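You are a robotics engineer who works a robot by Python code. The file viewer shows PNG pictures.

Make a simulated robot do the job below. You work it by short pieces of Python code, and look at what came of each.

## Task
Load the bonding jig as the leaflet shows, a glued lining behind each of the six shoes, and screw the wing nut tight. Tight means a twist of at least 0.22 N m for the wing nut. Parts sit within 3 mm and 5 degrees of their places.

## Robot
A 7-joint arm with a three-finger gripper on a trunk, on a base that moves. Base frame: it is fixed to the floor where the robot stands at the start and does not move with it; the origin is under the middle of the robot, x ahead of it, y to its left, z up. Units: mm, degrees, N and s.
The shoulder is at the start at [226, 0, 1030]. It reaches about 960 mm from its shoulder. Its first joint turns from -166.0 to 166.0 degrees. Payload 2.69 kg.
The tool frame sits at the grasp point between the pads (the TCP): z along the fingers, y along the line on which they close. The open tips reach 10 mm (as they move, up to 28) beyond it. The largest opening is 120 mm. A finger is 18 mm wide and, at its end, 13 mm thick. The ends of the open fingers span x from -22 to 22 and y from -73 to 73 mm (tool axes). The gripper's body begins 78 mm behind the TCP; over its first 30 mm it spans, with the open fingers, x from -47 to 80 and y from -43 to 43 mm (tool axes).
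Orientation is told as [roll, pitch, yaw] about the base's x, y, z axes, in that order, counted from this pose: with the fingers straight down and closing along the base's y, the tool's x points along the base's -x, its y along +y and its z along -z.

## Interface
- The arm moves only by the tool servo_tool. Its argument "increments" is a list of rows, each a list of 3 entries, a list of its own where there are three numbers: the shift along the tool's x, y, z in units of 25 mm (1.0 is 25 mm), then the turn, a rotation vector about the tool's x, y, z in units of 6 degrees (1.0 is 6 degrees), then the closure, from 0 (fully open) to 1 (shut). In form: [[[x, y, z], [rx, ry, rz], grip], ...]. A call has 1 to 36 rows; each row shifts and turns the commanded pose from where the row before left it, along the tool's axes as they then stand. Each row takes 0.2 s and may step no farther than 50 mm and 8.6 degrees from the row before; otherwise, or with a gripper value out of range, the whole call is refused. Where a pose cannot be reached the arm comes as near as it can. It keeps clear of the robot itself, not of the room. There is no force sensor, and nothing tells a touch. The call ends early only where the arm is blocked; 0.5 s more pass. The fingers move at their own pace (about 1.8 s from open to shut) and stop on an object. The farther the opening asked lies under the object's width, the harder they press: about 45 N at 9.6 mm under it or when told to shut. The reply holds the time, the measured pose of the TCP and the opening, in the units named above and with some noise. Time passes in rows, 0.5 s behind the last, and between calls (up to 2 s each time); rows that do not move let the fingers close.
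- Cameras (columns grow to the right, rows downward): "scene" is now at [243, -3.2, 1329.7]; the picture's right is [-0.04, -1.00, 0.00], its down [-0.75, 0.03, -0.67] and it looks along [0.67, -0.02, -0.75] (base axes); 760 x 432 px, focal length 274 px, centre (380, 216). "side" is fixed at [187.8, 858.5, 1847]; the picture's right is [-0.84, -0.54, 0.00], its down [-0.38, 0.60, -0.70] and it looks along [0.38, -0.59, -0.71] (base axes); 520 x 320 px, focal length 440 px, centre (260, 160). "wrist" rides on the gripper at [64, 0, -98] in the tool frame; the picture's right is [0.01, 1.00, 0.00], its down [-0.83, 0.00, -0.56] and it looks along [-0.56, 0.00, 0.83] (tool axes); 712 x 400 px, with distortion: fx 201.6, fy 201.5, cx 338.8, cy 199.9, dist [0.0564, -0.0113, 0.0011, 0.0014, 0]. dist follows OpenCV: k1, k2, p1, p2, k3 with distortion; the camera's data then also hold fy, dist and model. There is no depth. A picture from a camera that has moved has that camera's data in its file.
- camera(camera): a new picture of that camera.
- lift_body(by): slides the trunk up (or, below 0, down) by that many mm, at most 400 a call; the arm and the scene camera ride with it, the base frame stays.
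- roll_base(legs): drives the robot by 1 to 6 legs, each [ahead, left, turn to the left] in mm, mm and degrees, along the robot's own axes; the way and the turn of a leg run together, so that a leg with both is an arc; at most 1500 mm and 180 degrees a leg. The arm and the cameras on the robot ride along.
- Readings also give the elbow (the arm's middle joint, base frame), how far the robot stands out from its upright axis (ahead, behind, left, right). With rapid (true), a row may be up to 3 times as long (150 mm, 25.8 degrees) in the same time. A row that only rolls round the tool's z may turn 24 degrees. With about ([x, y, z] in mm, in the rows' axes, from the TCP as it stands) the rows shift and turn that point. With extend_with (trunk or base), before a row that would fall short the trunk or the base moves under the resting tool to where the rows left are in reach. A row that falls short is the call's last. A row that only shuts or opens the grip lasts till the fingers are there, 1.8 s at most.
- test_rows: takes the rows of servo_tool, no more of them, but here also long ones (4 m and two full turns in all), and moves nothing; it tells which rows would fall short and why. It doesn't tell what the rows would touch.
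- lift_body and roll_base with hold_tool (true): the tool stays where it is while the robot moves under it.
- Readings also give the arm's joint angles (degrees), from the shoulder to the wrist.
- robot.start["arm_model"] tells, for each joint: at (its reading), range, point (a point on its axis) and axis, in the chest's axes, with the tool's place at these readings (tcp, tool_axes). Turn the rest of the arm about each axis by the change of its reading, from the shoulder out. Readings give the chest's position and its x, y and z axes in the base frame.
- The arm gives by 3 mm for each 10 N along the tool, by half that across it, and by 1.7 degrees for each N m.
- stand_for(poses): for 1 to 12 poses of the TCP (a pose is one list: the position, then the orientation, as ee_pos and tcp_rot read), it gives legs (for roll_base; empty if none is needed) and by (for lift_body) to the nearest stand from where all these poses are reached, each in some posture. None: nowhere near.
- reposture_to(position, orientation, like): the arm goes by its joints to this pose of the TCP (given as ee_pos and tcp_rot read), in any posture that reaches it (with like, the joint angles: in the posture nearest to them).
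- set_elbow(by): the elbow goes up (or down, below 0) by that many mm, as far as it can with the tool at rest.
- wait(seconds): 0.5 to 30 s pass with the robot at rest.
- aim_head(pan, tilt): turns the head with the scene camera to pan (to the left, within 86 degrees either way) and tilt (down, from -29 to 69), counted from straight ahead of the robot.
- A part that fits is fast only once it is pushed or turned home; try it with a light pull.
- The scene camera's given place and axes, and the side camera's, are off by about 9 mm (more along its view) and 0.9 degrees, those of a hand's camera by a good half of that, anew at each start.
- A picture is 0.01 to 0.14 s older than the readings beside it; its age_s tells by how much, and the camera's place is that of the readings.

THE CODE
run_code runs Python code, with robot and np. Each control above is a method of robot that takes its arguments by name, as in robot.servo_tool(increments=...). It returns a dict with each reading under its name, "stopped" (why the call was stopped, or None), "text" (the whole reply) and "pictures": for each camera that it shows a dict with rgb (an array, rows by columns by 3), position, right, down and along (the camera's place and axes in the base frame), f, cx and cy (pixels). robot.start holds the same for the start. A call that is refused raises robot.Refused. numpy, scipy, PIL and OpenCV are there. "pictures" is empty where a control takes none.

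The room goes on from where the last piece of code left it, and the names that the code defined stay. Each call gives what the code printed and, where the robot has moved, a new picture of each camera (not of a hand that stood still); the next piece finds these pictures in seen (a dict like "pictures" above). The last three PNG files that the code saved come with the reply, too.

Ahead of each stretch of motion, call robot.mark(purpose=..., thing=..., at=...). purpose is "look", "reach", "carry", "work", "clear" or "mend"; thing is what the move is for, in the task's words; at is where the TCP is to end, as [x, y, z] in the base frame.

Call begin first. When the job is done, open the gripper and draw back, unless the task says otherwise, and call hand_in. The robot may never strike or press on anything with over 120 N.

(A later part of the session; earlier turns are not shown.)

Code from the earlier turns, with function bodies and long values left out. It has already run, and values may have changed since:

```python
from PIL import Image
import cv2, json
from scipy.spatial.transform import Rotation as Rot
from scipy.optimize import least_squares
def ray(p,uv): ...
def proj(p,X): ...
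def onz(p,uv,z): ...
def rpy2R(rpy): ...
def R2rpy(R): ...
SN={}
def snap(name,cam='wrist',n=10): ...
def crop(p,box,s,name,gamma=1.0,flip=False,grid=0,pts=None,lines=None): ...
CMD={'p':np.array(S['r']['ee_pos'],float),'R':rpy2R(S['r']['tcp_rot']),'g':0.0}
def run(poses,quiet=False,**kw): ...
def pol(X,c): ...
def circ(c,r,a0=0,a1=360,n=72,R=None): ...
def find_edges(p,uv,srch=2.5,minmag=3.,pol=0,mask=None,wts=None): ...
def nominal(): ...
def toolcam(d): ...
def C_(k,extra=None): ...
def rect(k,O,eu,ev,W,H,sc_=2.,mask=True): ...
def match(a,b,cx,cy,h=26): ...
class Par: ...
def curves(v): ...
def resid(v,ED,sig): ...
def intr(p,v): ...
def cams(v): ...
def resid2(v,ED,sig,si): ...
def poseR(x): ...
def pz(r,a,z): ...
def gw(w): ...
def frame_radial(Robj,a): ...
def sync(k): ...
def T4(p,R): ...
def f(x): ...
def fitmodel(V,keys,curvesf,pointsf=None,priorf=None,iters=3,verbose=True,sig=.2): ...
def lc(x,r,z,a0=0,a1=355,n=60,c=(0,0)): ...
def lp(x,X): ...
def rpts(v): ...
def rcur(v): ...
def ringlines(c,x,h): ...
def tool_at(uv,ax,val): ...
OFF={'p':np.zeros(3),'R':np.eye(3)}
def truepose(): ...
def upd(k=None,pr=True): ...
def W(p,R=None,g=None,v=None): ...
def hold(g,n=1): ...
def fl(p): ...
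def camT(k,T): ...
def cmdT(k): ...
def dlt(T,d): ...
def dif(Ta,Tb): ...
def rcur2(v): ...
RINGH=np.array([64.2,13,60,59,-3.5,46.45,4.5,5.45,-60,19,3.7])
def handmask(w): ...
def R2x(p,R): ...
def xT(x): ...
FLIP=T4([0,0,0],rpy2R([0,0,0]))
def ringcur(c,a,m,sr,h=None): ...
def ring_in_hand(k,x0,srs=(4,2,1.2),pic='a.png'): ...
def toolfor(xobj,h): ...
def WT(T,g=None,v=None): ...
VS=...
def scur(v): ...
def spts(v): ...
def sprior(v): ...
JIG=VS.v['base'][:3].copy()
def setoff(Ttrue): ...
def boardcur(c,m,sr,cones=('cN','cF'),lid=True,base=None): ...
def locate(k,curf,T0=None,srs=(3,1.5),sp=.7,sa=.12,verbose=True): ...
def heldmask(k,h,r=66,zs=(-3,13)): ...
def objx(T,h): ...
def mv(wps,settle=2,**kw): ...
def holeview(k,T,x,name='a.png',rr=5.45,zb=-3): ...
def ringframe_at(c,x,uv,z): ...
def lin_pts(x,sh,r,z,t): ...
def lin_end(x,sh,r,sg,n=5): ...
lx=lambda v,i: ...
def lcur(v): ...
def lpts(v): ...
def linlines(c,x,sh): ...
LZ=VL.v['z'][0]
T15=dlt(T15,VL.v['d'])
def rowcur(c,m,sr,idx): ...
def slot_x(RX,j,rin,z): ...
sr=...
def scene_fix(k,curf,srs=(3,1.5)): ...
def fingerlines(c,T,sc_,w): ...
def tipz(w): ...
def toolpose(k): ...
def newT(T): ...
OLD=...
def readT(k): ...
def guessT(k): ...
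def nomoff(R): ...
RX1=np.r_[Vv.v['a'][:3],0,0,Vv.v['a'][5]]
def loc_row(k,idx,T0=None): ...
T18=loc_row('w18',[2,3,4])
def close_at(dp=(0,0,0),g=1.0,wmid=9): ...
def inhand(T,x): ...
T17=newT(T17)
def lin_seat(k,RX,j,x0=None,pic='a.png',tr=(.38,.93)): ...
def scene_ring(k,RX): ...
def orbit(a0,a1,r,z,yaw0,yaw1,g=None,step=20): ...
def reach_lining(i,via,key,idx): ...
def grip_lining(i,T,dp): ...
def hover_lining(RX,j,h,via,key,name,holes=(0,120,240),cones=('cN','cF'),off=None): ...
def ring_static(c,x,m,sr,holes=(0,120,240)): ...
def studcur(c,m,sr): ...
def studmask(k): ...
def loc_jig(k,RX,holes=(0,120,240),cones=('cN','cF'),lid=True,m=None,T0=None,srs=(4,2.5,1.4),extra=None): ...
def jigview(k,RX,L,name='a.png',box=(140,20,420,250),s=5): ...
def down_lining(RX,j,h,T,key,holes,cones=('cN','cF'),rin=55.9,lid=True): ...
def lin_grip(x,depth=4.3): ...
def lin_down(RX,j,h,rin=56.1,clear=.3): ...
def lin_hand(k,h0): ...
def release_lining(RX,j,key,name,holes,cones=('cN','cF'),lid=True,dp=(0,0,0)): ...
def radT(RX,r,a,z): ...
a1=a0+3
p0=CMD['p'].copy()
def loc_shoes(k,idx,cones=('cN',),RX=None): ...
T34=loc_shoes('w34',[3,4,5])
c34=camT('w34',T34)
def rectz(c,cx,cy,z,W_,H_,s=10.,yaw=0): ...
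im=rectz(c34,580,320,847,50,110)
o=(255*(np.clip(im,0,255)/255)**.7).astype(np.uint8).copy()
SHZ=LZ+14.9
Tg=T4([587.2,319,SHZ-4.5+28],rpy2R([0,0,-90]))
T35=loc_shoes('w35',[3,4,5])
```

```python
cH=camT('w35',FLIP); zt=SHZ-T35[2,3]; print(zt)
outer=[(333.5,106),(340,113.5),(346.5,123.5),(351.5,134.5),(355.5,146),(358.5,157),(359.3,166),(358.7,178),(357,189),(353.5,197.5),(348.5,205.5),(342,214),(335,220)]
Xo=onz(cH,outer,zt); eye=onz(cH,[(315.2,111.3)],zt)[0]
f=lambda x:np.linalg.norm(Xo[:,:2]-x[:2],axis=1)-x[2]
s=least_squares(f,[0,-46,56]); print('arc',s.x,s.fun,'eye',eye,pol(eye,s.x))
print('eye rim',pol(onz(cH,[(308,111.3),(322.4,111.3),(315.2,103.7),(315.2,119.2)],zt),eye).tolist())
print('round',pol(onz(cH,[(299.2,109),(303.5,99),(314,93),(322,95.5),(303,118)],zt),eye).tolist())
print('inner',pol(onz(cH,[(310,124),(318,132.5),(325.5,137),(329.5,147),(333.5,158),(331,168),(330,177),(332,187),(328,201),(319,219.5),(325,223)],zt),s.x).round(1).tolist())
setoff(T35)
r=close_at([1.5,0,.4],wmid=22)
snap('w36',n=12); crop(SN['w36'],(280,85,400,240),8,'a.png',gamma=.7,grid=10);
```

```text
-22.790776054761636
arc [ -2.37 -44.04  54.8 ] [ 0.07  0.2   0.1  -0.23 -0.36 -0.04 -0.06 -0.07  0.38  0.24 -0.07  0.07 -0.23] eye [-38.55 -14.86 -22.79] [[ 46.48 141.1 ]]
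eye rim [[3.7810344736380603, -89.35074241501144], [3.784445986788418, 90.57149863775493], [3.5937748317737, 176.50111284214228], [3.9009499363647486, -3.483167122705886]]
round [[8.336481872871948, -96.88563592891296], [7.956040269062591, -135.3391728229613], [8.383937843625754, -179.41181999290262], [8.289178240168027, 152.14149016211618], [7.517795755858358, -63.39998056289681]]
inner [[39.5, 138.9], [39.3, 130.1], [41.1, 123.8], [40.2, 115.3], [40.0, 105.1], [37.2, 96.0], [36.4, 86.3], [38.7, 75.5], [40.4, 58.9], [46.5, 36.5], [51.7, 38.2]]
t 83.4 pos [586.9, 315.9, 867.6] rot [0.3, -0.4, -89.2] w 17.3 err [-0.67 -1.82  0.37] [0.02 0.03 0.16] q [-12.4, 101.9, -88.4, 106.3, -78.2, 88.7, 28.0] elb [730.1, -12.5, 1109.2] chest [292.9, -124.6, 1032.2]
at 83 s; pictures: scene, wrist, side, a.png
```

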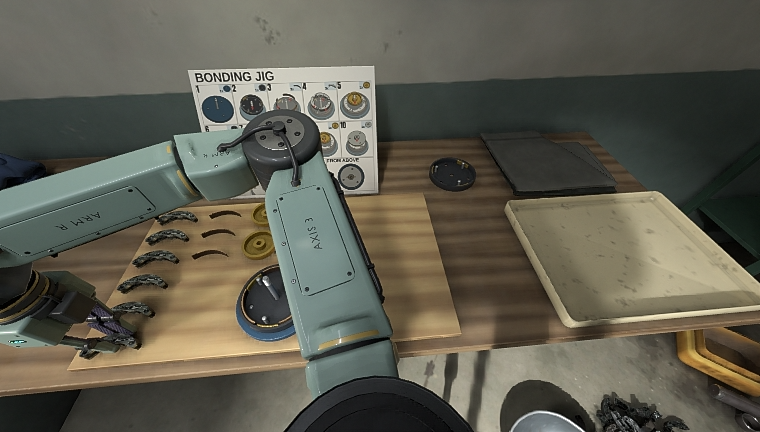

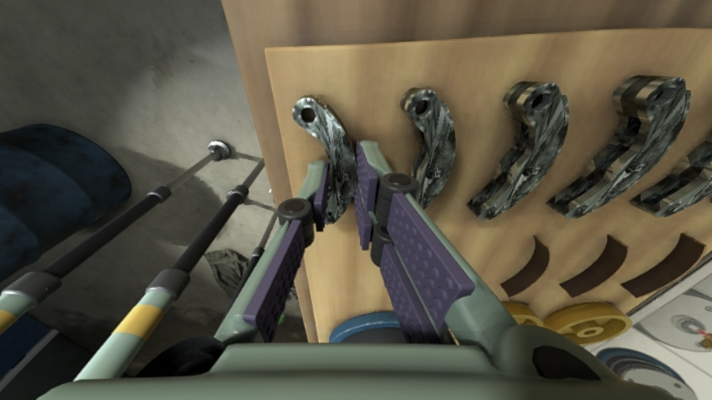

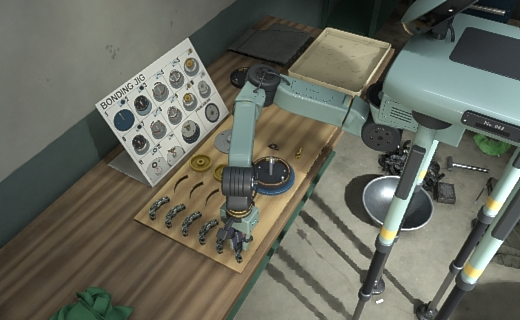

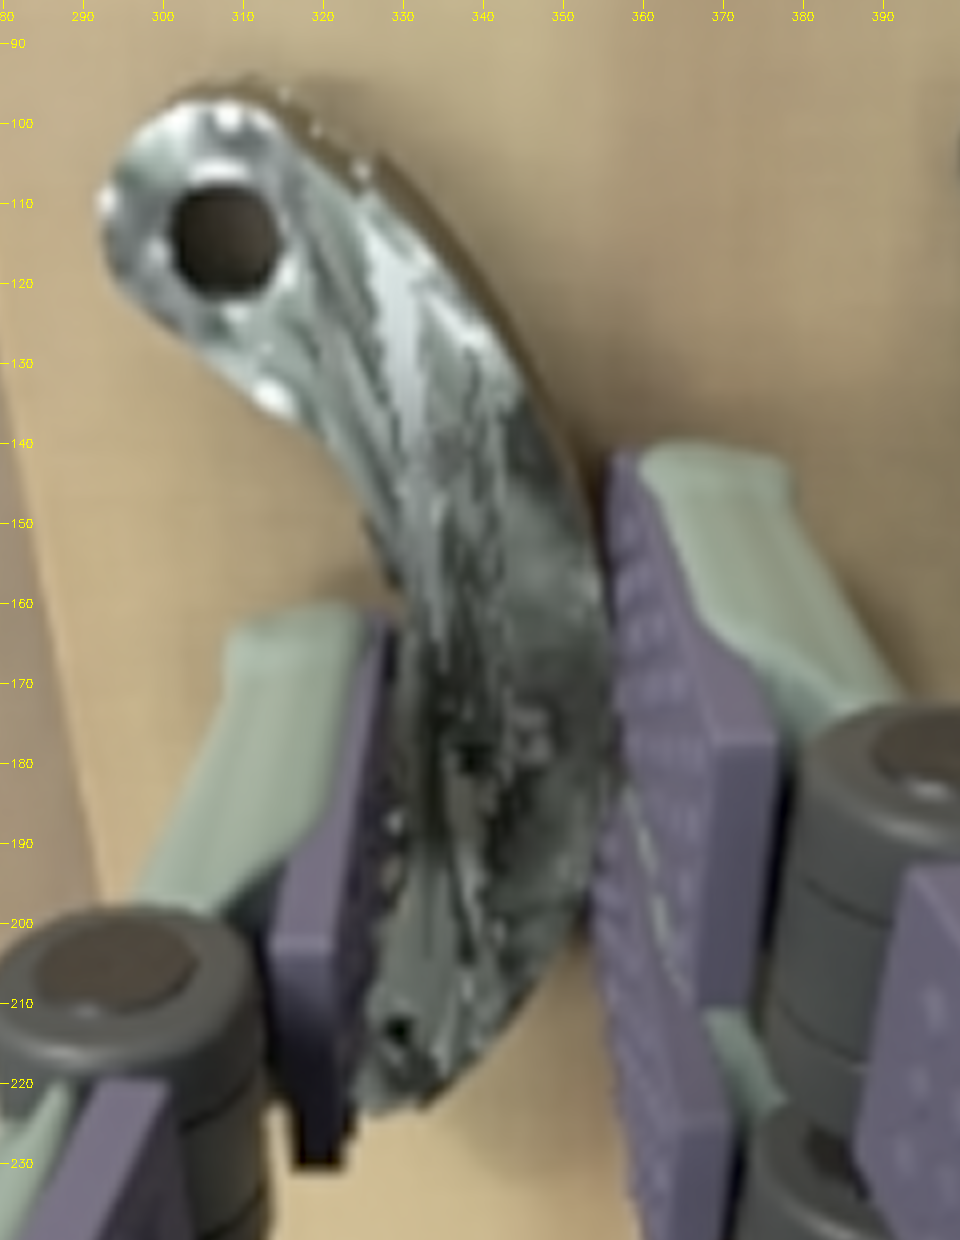

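```python
SHH=14.9
# shoe frame: origin under the eye, x pointing outward from the arc's centre through the eye
xs35=np.array([eye[0],eye[1],zt-SHH,0,0,141.1])
def toshoe(uv): return (onz(cH,uv,zt)-xs35[:3])@poseR(xs35)
SOUT=toshoe([(333.5,106)]+outer[1:]+[(331,222.3),(325,223),(319,219.5),(321,213),(328,201),(332,187),(330,177),(331,168),(333.5,158),(329.5,147),(325.5,137),(318,132.5),(310,124),(303,118),(299.2,109),(303.5,99),(314,93),(322,95.5),(329,103),(333.5,106)])
SHOLE=toshoe([(328.7,212.7),(340.3,179.2)])
TS=5.; gu,gv=np.meshgrid(np.arange(-70,14,1/TS),np.arange(-62,14,1/TS)); GP=np.stack([gu,gv,0*gu+SHH],-1)
def shoe_img(c,x):
    uv=proj(c,GP.reshape(-1,3)@poseR(x).T+x[:3]).reshape(*gu.shape,2).astype(np.float32); return cv2.remap(c['f32'],uv[...,0],uv[...,1],cv2.INTER_CUBIC),uv
SM=np.zeros(gu.shape,np.uint8); cv2.fillPoly(SM,[np.round((SOUT[:,:2]-[-70,-62])*TS).astype(np.int32)],1); SM=cv2.erode(SM,np.ones((7,7),np.uint8))>0
SM&=np.hypot(gu,gv)>4.8
def hp(im):
    g=np.log(np.clip(im.mean(-1),8,255)); w=SM.astype(np.float32); b=lambda s:cv2.GaussianBlur(g*w,(0,0),s)/(cv2.GaussianBlur(w,(0,0),s)+1e-6); h=b(1.8)-b(10); return np.tanh(h/.2)
STPL=[hp(shoe_img(cH,xs35)[0])]
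from scipy.optimize import minimize
def shoe_match(c,x0,m=None,rng=(2,2,4),tp=None):
    def score(d):
        x=x0+[d[0],d[1],0,0,0,d[2]]; im,uv=shoe_img(c,x); ok=SM if m is None else SM&~m[np.clip(uv[...,1].astype(int),0,399),np.clip(uv[...,0].astype(int),0,711)]
        a=hp(im)[ok]; return -np.mean([np.corrcoef(a,t[ok])[0,1] for t in (tp or STPL)])
    cand=[(score([a,b,g]),[a,b,g]) for a in np.arange(-rng[0],rng[0]+.1,1) for b in np.arange(-rng[1],rng[1]+.1,1) for g in np.arange(-rng[2],rng[2]+.1,1.33)]
    d0=np.array(min(cand)[1]); s=minimize(score,d0,method='Nelder-Mead',options=dict(initial_simplex=d0+np.vstack([np.zeros(3),np.eye(3)*.5]),xatol=.02,fatol=1e-4))
    x=x0+[s.x[0],s.x[1],0,0,0,s.x[2]]; print('shoe match',round(-s.fun,2),x); return x
def shoelines(c,x):
    R=poseR(x); return [(proj(c,SOUT@R.T+x[:3]),(255,0,0)),(proj(c,lc(x,3.9,SHH,0,360)),(255,0,0)),(proj(c,lc(x,4.1,0,0,360)),(0,255,255))]+[(proj(c,lc(x,1.5,SHH,0,360,12,c=h[:2])),(255,255,0)) for h in SHOLE]
c=camT('w36',FLIP); e36=onz(c,[(307.8,114.8)],zt-.4)[0]
hs=shoe_match(c,np.r_[e36[:2],zt-.4-SHH,0,0,144.5],rng=(1,1,2.7)); crop(SN['w36'],(280,85,400,240),6,'a.png',gamma=.7,lines=shoelines(c,hs))
STPL.append(hp(shoe_img(c,hs)[0]))
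def shoe_x(RX,j,z,swing):
    a=RX[5]+60+120*j; return np.r_[RX[:3]+pz(46.45,a,z),0,0,a-swing]
Th=toolfor(shoe_x(RX1,0,22,3),hs); print(Th[:3,3],R2rpy(Th[:3,:3]))
robot.mark(purpose='carry',thing='shoe 1',at=fl(Th[:3,3]-[0,0,15]))
p0=CMD['p'].copy(); OFF['p']=np.array([-1.7,.4,2.4]); OFF['R']=Rot.from_rotvec(np.radians([.05,.3,0])).as_matrix()
mv([(p0+[0,0,24],None,1.0,14),W([610,290,920],[0,0,-90]),W([690,140,922],Th[:3,:3]),W(Th[:3,3]+[0,6,10],Th[:3,:3]),WT(Th,None,10)],v=34)
snap('w37',n=16); crop(SN['w37'],(150,30,400,250),5,'b.png',gamma=.65,grid=10);
```

```text
shoe match 0.88 [-36.76 -18.8  -38.09   0.     0.   145.1 ]
[692.08  54.27 909.74] [  0.     0.   -97.48]
t 86.8 pos [692.8, 53.3, 907.8] rot [0.4, 0.0, -97.2] w 17.3 err [-0.98 -0.57  0.46] [-0.   -0.1   0.28] q [36.6, 100.0, -74.5, 130.4, -72.7, 95.1, 13.4] elb [696.0, -307.9, 1102.9] chest [292.0, -125.2, 1030.8]
at 87 s; pictures: scene, wrist, side, a.png, b.png
```

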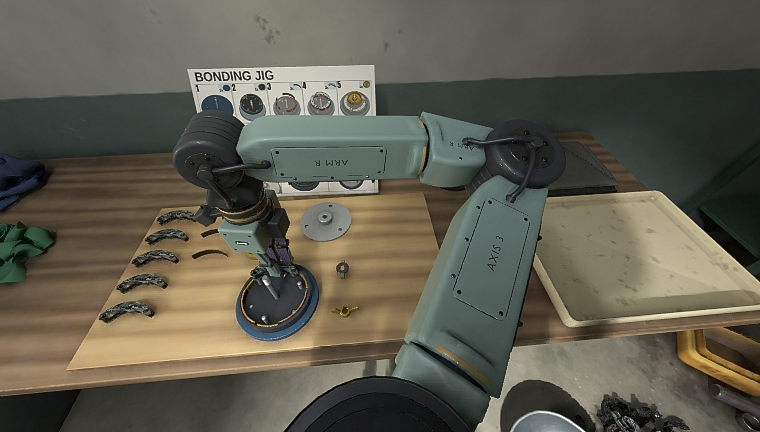

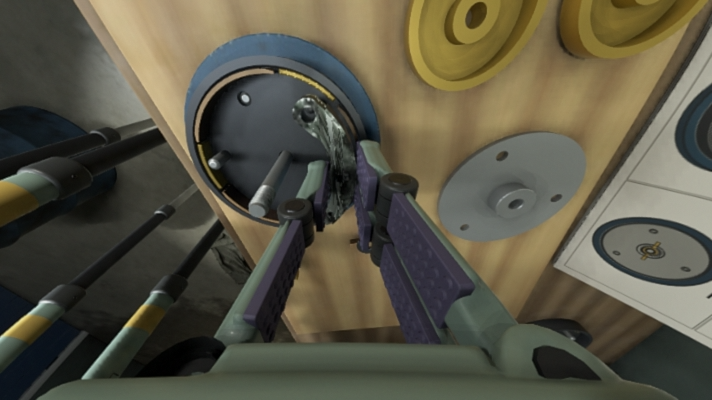

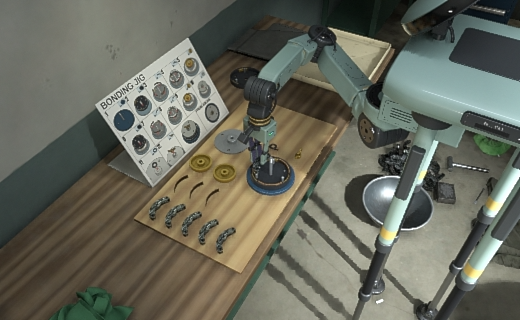

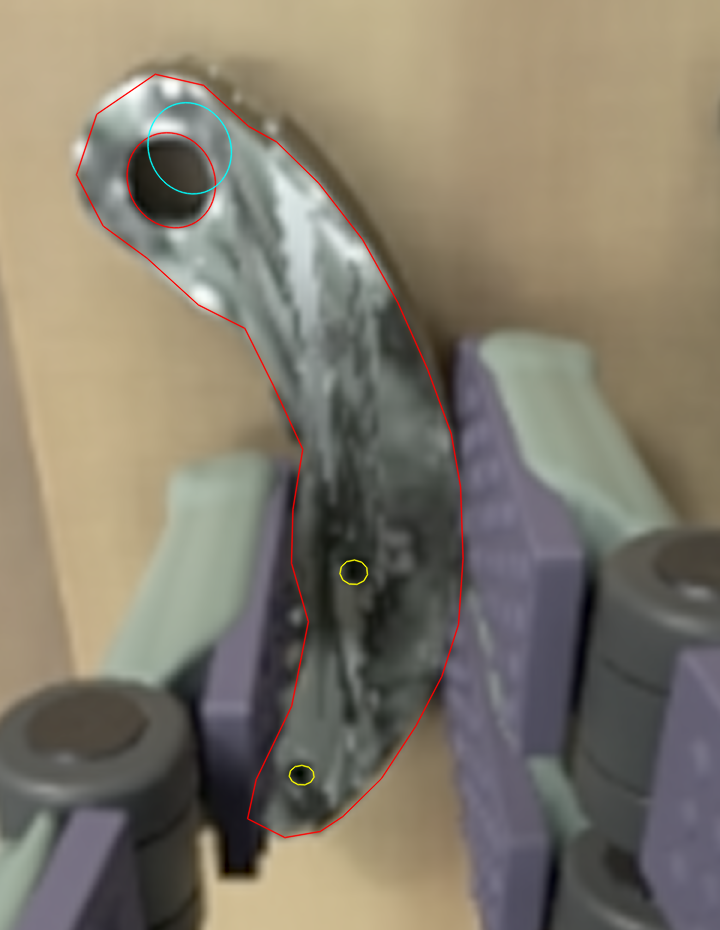

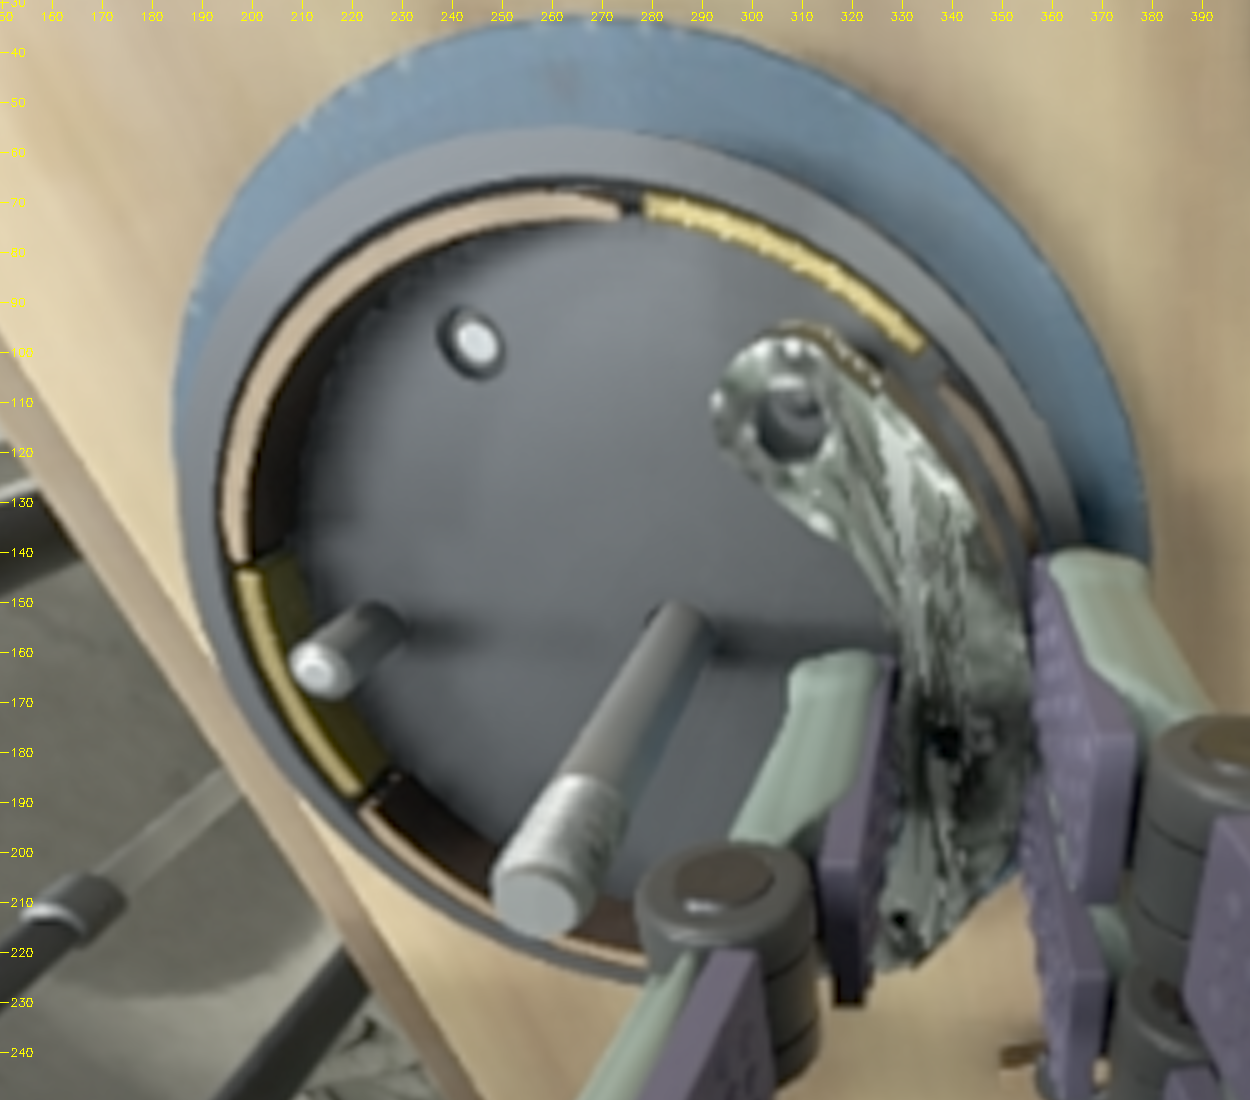

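```python
def shoemask(k,h):
    m=np.zeros((400,712),np.uint8); c=camT(k,FLIP)
    for dz in (0,-SHH): cv2.fillPoly(m,[np.round(proj(c,(SOUT+[0,0,dz])@poseR(h).T+h[:3])).astype(np.int32)],1)
    return cv2.dilate(m,np.ones((7,7),np.uint8))>0
def postcur(c,x,m,sr,posts):
    o=[]; cp=poseR(x).T@(c['position']-x[:3])
    for an in posts:
        pc=pz(46.45,an,0); a=np.degrees(np.arctan2(pc[1]-cp[1],pc[0]-cp[0]))
        o.append((c,lc(x,3.75,17.3,a-75,a+75,9,c=pc[:2]),dict(mask=m,srch=min(sr,1.8),minmag=4)))
        for sg in (-1,1):
            q=pc+pz(3.75,a+sg*90,0); o.append((c,lp(x,[[q[0],q[1],z] for z in np.linspace(15 if x is None else ZLO,16.5,4)]),dict(mask=m,srch=min(sr,1.8),minmag=4)))
    return o
ZLO=9
def loc_ring(k,RX,holes,posts,cones=('cN','cF'),lid=True,m=None,srs=(4,2.5,1.4),sring=(.5,.5,.6),verbose=True):
    m0=handmask(SN[k]['width'])
    if m is not None: m0=m0|m
    mm=m0|studmask(k); T0=guessT(k); Vv=Par(d=np.zeros(6),r=np.zeros(3)); X=lambda v:RX+[v['r'][0],v['r'][1],0,0,0,v['r'][2]]
    def cur(v):
        c=camT(k,dlt(T0,v['d'])); return boardcur(c,mm,sr,cones=cones,lid=lid)+ring_static(c,X(v),mm,sr,holes)+postcur(c,X(v),mm,sr,posts)+studcur(c,m0,sr)
    for sr in srs: fitmodel(Vv,['d','r'],cur,None,lambda v:np.r_[v['d']/np.array([.7]*3+[.12]*3),v['r']/np.array(sring)],iters=2,verbose=verbose and sr==srs[-1])
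    T=dlt(T0,Vv.v['d']); SN[k]['T']=T; return T,X(Vv.v)
def shoe_state(k,RX,j,h0,holes,posts,cones=('cN','cF'),lid=True,rng=(1,1,1.4),m2=None,**kw):
    h=shoe_match(camT(k,FLIP),h0,m=handmask(SN[k]['width']),rng=rng); m=shoemask(k,h)
    T,RXn=loc_ring(k,RX,holes,posts,cones,lid,m=m if m2 is None else m|m2,**kw); x=objx(T,h); e=x-shoe_x(RXn,j,0,0); e[5]=(e[5]+180)%360-180
    print('ring',RXn,'eye-post',e,'T-cmd',dif(T,cmdT(k)))
    c=camT(k,T); L=shoelines(c,x)+ringlines(c,RXn,RINGH)[:2]+ringlines(c,RXn,RINGH)[5:]
    a=crop(SN[k],(185,50,385,240),5,'a.png',gamma=.65,lines=L); u=proj(c,lp(x,[0,0,SHH]))[0].astype(int); bx=(u[0]-17,u[1]-21,u[0]+21,u[1]+17)
    b=np.vstack([crop(SN[k],bx,12.5,'a.png',gamma=.65,lines=L),crop(SN[k],bx,12.5,'a.png',gamma=.65)]); Image.fromarray(np.hstack([a,b])).save('a.png'); setoff(T)
    return T,RXn,h,e
T37,RX1n,h37,e=shoe_state('w37',RX1,0,hs,(120,),(180,))
```

```text
shoe match 0.92 [-36.75 -18.79 -38.09   0.     0.   145.08]
d [ 0.43 -0.37  0.73 -0.03 -0.03 -0.1 ] +- [0.05 0.06 0.05 0.02 0.02 0.02]
r [0.15 0.06 0.33] +- [0.07 0.07 0.1 ]
edges [(14, 0.08), (9, 0.07), (12, 0.15), (9, 0.03), (5, 0.07), (0, None), (37, 0.04), (10, 0.06), (10, 0.07), (0, None), (31, 0.12), (22, 0.09), (9, 0.1), (9, 0.54), (4, 0.47), (3, 0.28), (10, 0.35)]
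ring [648.9   57.32 849.65   0.     0.    -9.05] eye-post [ 1.05 -0.7  23.51 -0.1  -0.22 -3.33] T-cmd [-0.85  0.01  4.04 -0.05  0.08  0.02]
at 87 s; pictures: a.png
```

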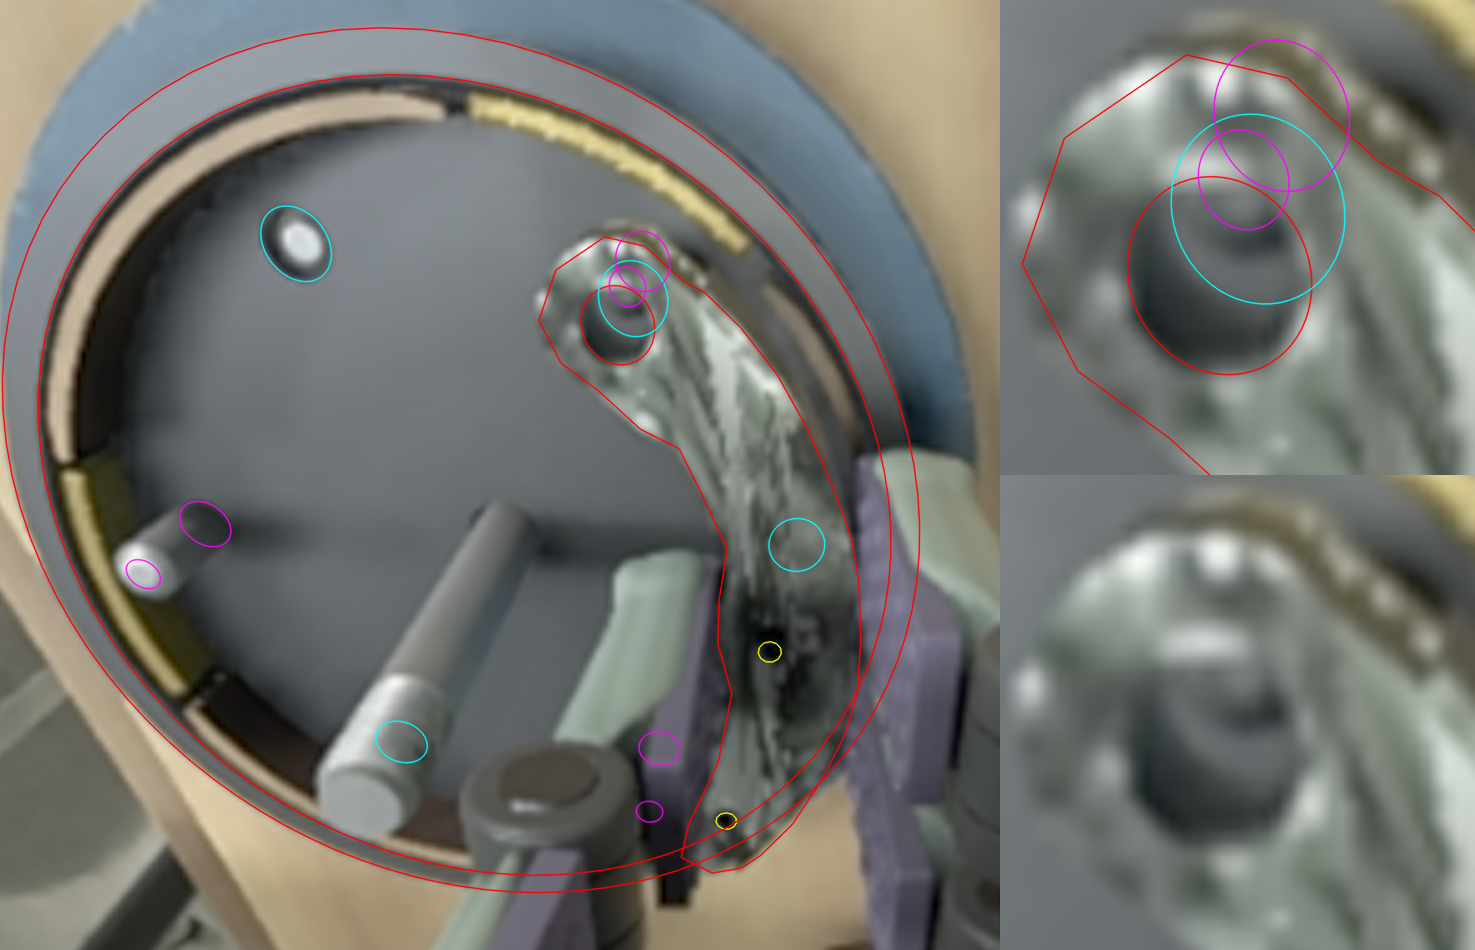

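```python
RX1=RX1n
mv([WT(toolfor(shoe_x(RX1,0,20.8,3),h37),None,2.0),WT(toolfor(shoe_x(RX1,0,15,3),h37),None,2.5)])
snap('w38',n=12); T38,RX1n,h38,e=shoe_state('w38',RX1,0,h37,(120,),(180,))
```

```text
t 88.5 pos [692.3, 53.8, 898.6] rot [-0.3, -0.1, -97.4] w 17.3 err [-0.79 -0.79 -0.11] [-0.11  0.39 -0.25] q [36.4, 99.3, -75.9, 130.7, -73.6, 94.4, 13.5] elb [700.3, -304.9, 1097.7] chest [292.0, -125.2, 1030.8]
shoe match 0.93 [-36.75 -18.8  -38.09   0.     0.   145.1 ]
d [-0.31 -0.13 -0.8  -0.03 -0.02 -0.12] +- [0.06 0.06 0.05 0.02 0.02 0.02]
r [-0.02 -0.01 -0.12] +- [0.07 0.08 0.09]
edges [(13, 0.12), (9, 0.06), (11, 0.09), (7, 0.08), (3, 0.08), (0, None), (37, 0.05), (10, 0.05), (10, 0.06), (0, None), (33, 0.06), (20, 0.09), (10, 0.06), (9, 0.74), (4, 0.35), (3, 0.49), (7, 0.26)]
ring [648.88  57.31 849.65   0.     0.    -9.17] eye-post [-0.23  0.2  13.84 -0.11  0.27 -3.21] T-cmd [-1.06  0.12  2.88 -0.16  0.36 -0.33]
at 89 s; pictures: scene, wrist, side, a.png
```

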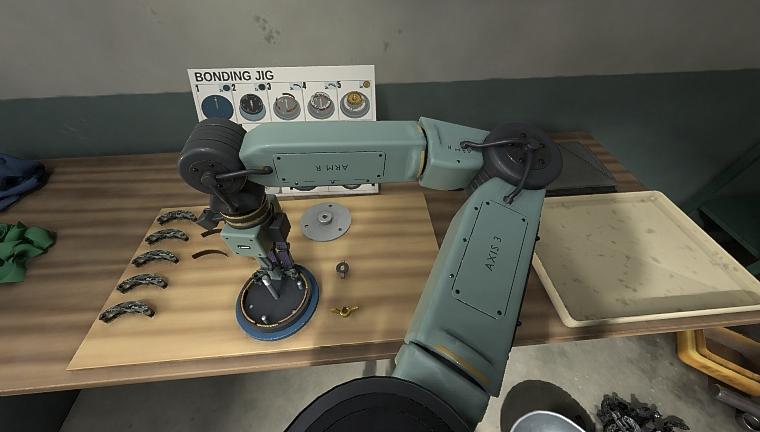

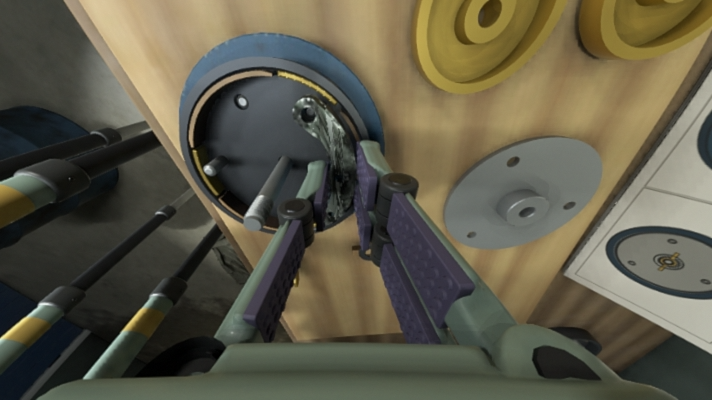

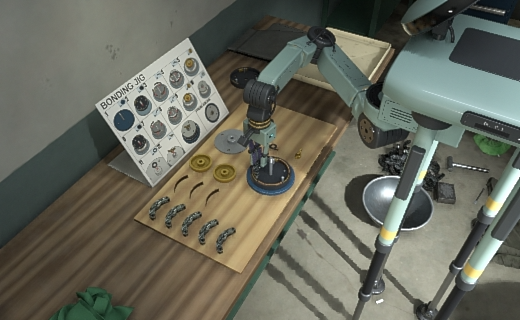

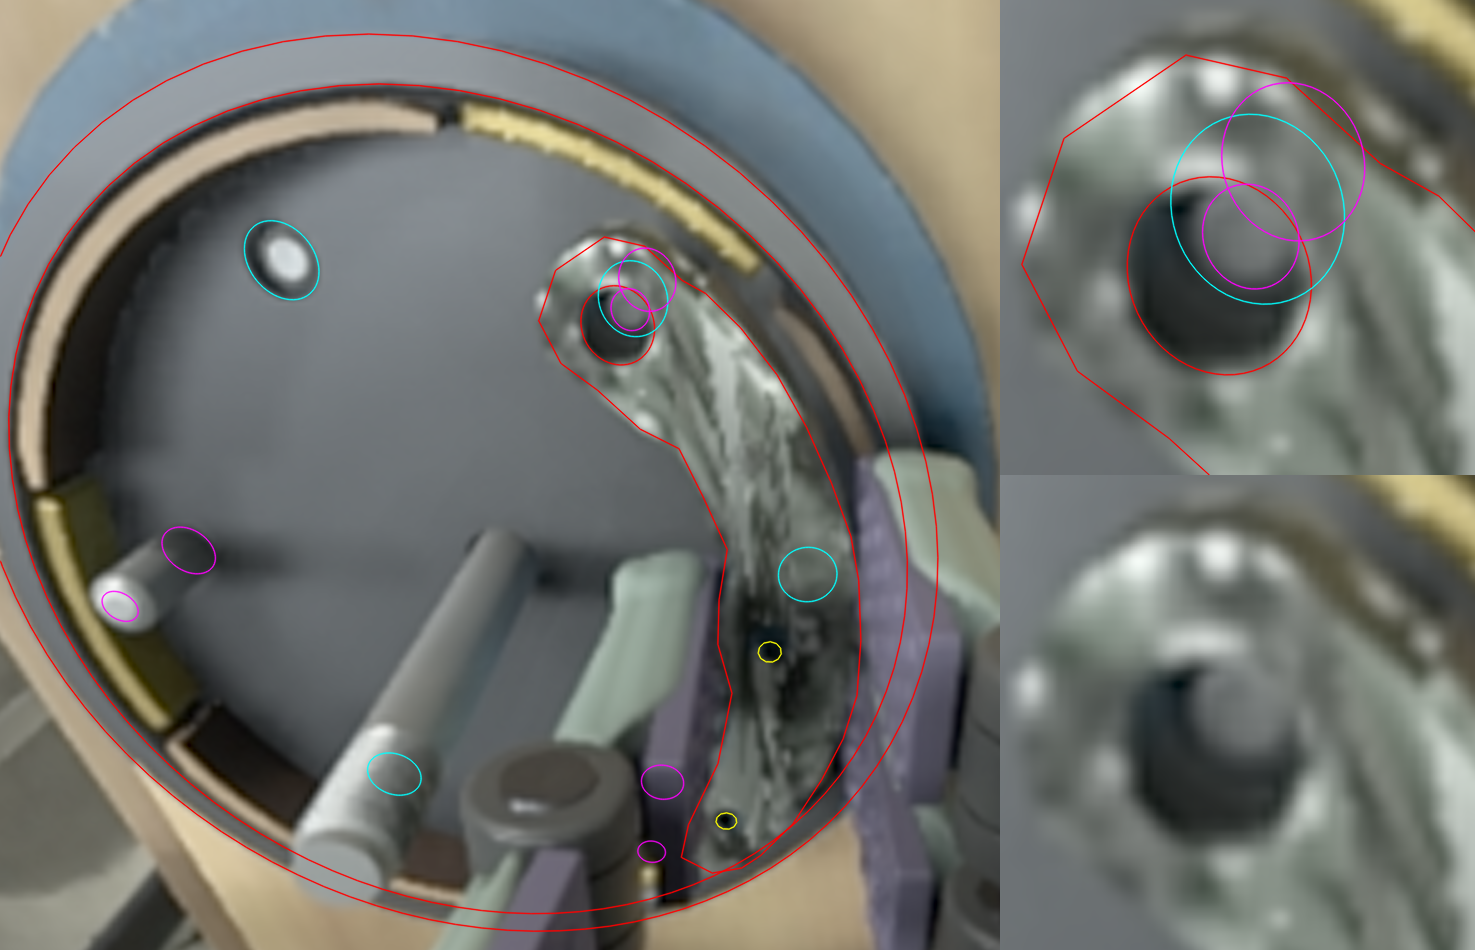

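```python
Vc=Par(b=[35.5,LZ+.3],hub=[12,836.5],inn=[30.5,836.5])
cc=[camT('w15',newT(T15)),camT('w3',newT(OLD['w3'])),camT('w18',T18),camT('w17',T17)]
def ccur(v):
    o=[]
    for c in cc:
        for cn in ('cN','cF'):
            xy=VS.v[cn]; cp=c['position']; a=np.degrees(np.arctan2(cp[1]-xy[1],cp[0]-xy[0])); 
            if np.hypot(*(cp[:2]-xy))>110:
                o.append((c,circ([*xy,v['b'][1]],v['b'][0],a-60,a+60,24),dict(srch=sr,mask=handmask(c['width']),wts=[.2,.3,.6] )))
    return o
L=lambda c:[(proj(c,circ([*VS.v[cn],z],r,0,360)),col) for cn in ('cN','cF') for r,z,col in [(36.5,847.5,(255,0,0)),(36.5,LZ,(0,255,255)),(34,LZ,(0,255,0))]]
a=crop(SN['w15'],(470,215,690,295),6,'a.png',gamma=.7,lines=L(cc[0])); b=crop(SN['w15'],(470,215,690,295),6,'a.png',gamma=.7); Image.fromarray(np.vstack([a,b])).save('a.png')
a=crop(SN['w3'],(440,0,690,130),5,'b.png',gamma=.7,lines=L(cc[1]))
```

```text
at 89 s; pictures: a.png, b.png
```

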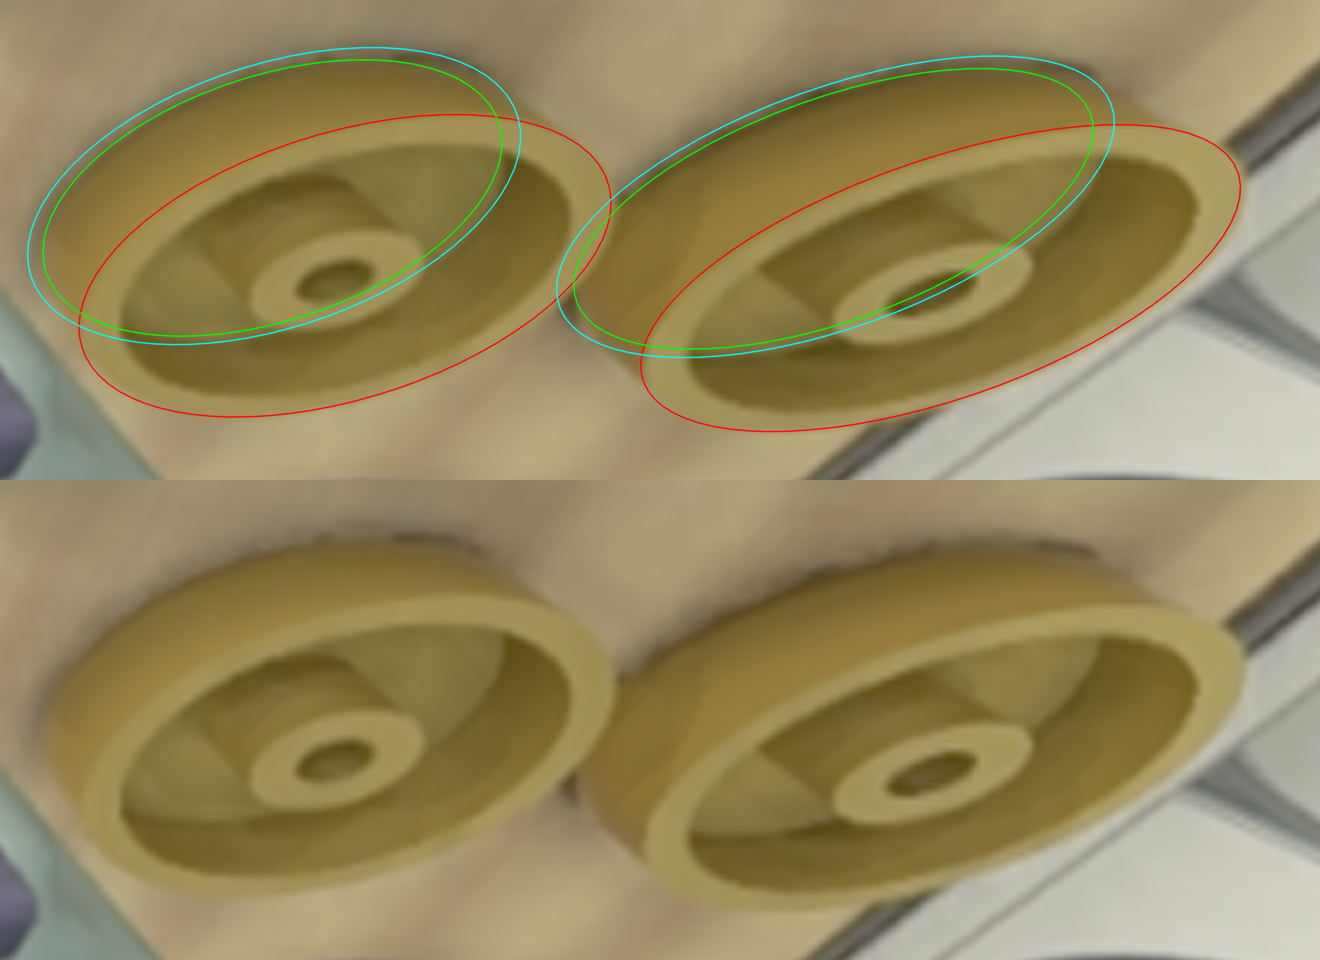

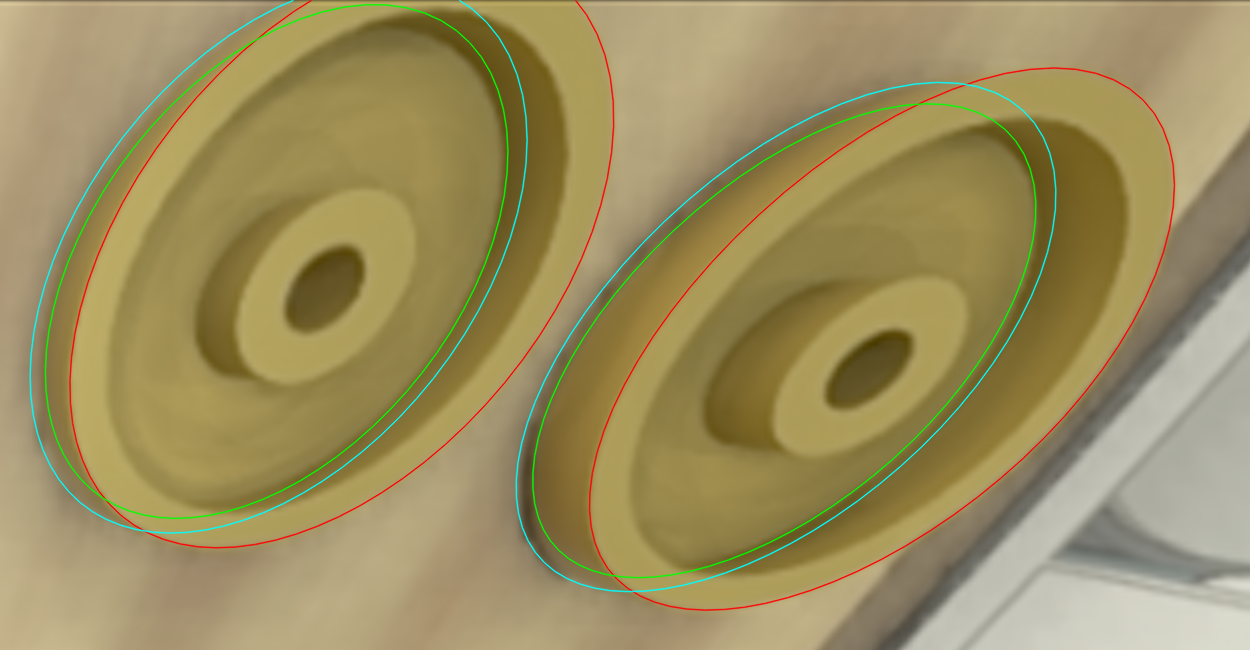

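```python
RX1=RX1n
mv([WT(toolfor(shoe_x(RX1,0,10.5,2.6),h38),None,3),WT(toolfor(shoe_x(RX1,0,7.2,0.2),h38),None,2.5)])
snap('w39',n=12); T39,RX1n,h39,e=shoe_state('w39',RX1,0,h38,(120,),(180,))
```

```text
t 90.0 pos [693.9, 55.3, 893.0] rot [0.4, 0.2, -94.5] w 17.3 err [-1.27  0.2   0.93] [ 0.01 -0.06 -0.36] q [36.3, 98.7, -76.5, 131.0, -75.0, 94.1, 10.9] elb [695.3, -306.6, 1089.7] chest [292.1, -125.3, 1030.8]
shoe match 0.92 [-36.74 -18.8  -38.09   0.     0.   145.1 ]
d [-0.55 -0.06 -0.05 -0.02 -0.09 -0.05] +- [0.05 0.06 0.04 0.02 0.02 0.02]
r [-0.05  0.06  0.07] +- [0.07 0.07 0.08]
edges [(15, 0.13), (11, 0.06), (14, 0.14), (7, 0.16), (3, 0.05), (5, 0.12), (34, 0.06), (10, 0.06), (10, 0.08), (0, None), (38, 0.12), (20, 0.11), (10, 0.07), (9, 0.8), (4, 0.45), (3, 0.42), (10, 0.34)]
ring [648.84  57.38 849.65   0.     0.    -9.1 ] eye-post [-0.29  0.46  8.03  0.07 -0.28 -0.37] T-cmd [-1.71  0.61  3.74 -0.09  0.08 -0.44]
at 90 s; pictures: scene, wrist, side, a.png
```

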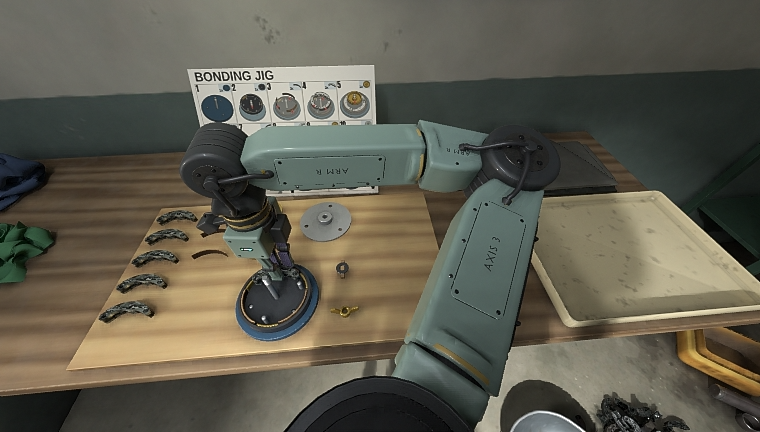

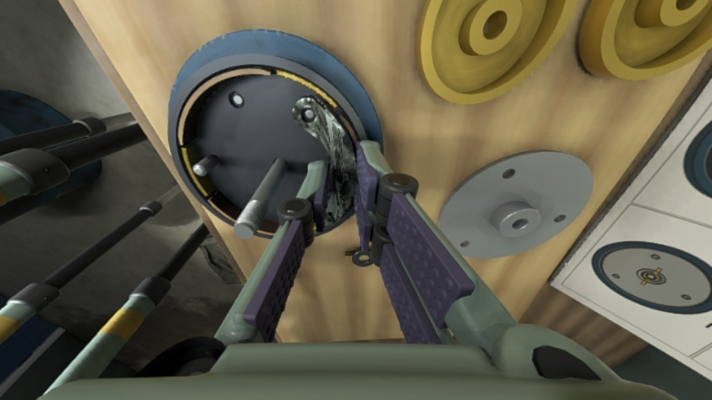

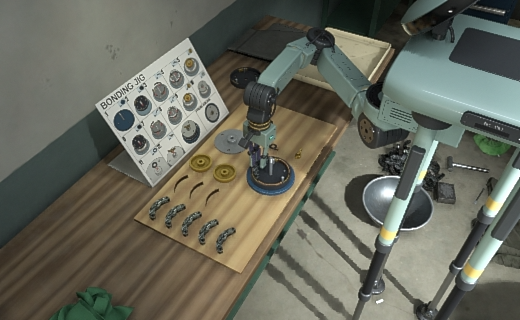

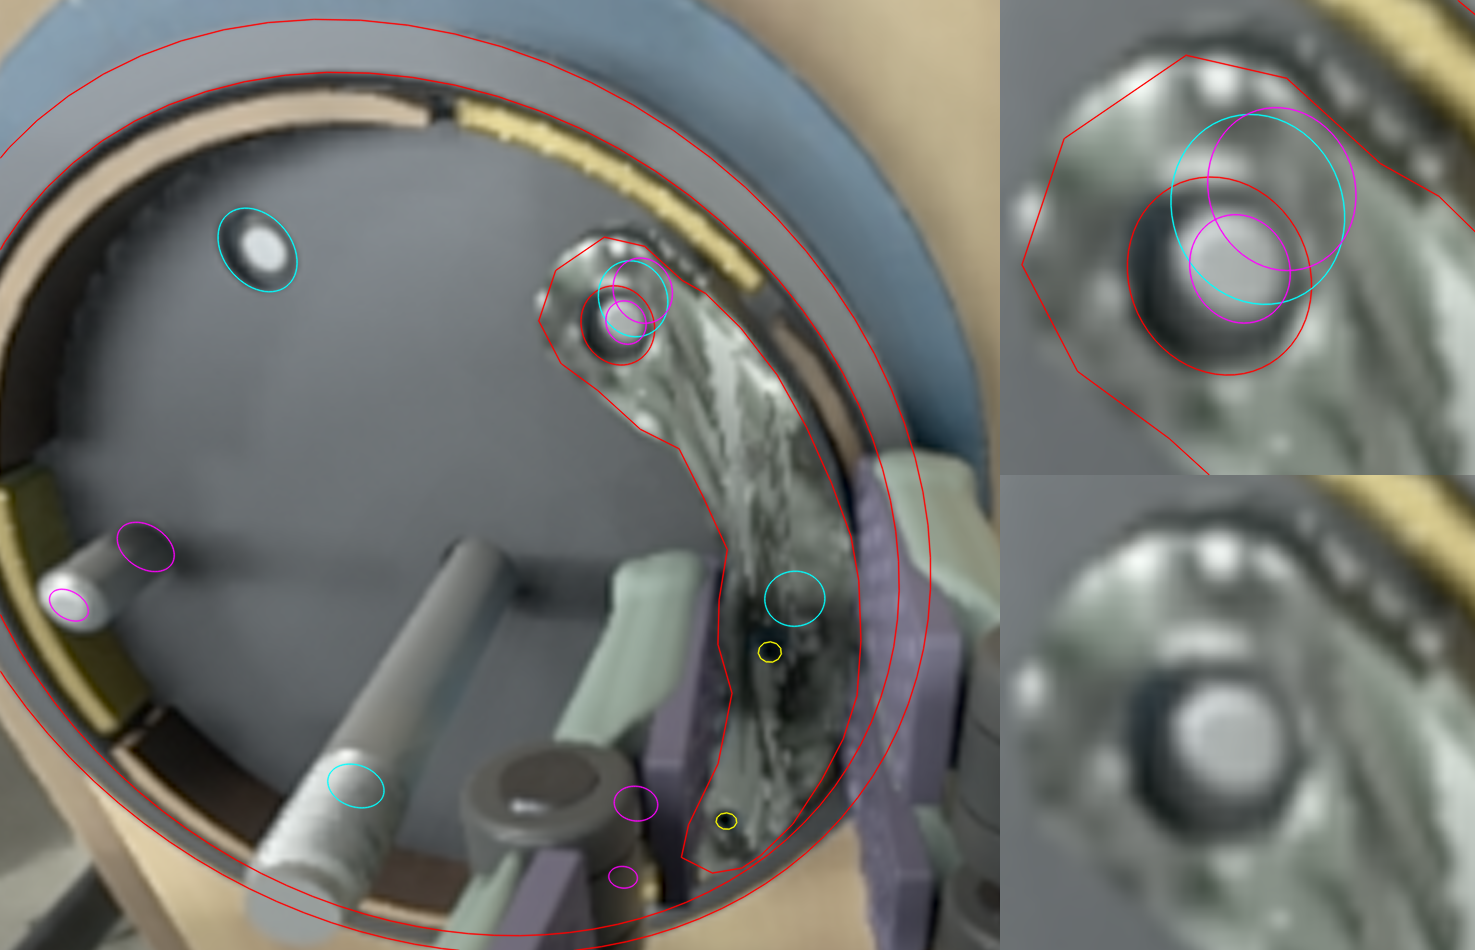

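```python
def release_shoe(RX,j,key,name,holes,posts,dp,cones=('cN','cF'),lid=True):
    p,R=CMD['p']+np.array(dp,float),CMD['R'].copy()
    robot.mark(purpose='clear',thing=name,at=fl(p+[0,0,25]))
    run([(p,R,1.0)]*2+[(p,R,gw(21.5)),(p+[0,0,.6],R,gw(25.5)),(p+[0,0,.6],R,gw(25.5))])
    snap(key,n=14); x0=shoe_x(RX,j,0,0); T=guessT(key); m=shoemask(key,inhand(T,x0))
    T,RXn=loc_ring(key,RX,holes,posts,cones,lid,m=m); c=camT(key,T); x=shoe_match(c,shoe_x(RXn,j,0,0),m=handmask(SN[key]['width']),rng=(1,1,2.7))
    e=x-shoe_x(RXn,j,0,0); print('shoe vs place',e); L=shoelines(c,x)+ringlines(c,RXn,RINGH)[:2]+ringlines(c,RXn,RINGH)[5:]
    a=crop(SN[key],(275,80,385,240),6,'a.png',gamma=.65,lines=L); b=crop(SN[key],(275,80,385,240),6,'a.png',gamma=.65); Image.fromarray(np.hstack([a,b])).save('a.png'); setoff(T); return T,RXn,x
T40,RX1,sx1=release_shoe(RX1n,0,'w40','shoe 1',(120,),(180,),[.25,-.4,-1.0])
snap('s40','scene',n=12); crop(SN['s40'],(235,245,320,340),10,'b.png',gamma=.7);
```

```text
t 91.5 pos [693.5, 54.6, 891.9] rot [0.3, 0.2, -94.4] w 25.3 err [-1.92 -0.1   0.23] [ 0.02  0.04 -0.26] q [36.2, 98.0, -76.4, 131.0, -75.4, 94.7, 10.8] elb [701.1, -306.1, 1088.6] chest [291.9, -125.2, 1031.1]
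d [ 0.46  0.2  -0.08 -0.02 -0.04  0.  ] +- [0.05 0.07 0.04 0.03 0.02 0.02]
r [-0.11 -0.01  0.01] +- [0.07 0.08 0.09]
edges [(15, 0.12), (11, 0.05), (14, 0.11), (7, 0.04), (3, 0.03), (5, 0.09), (32, 0.07), (10, 0.05), (10, 0.08), (0, None), (40, 0.09), (20, 0.1), (10, 0.11), (9, 0.76), (4, 0.35), (2, 0.32), (6, 0.37)]
shoe match 0.88 [678.14  93.3  849.65   0.     0.    48.88]
shoe vs place [ 0.13 -0.12  0.    0.    0.   -2.03]
at 92 s; pictures: scene, wrist, side, a.png, b.png
```

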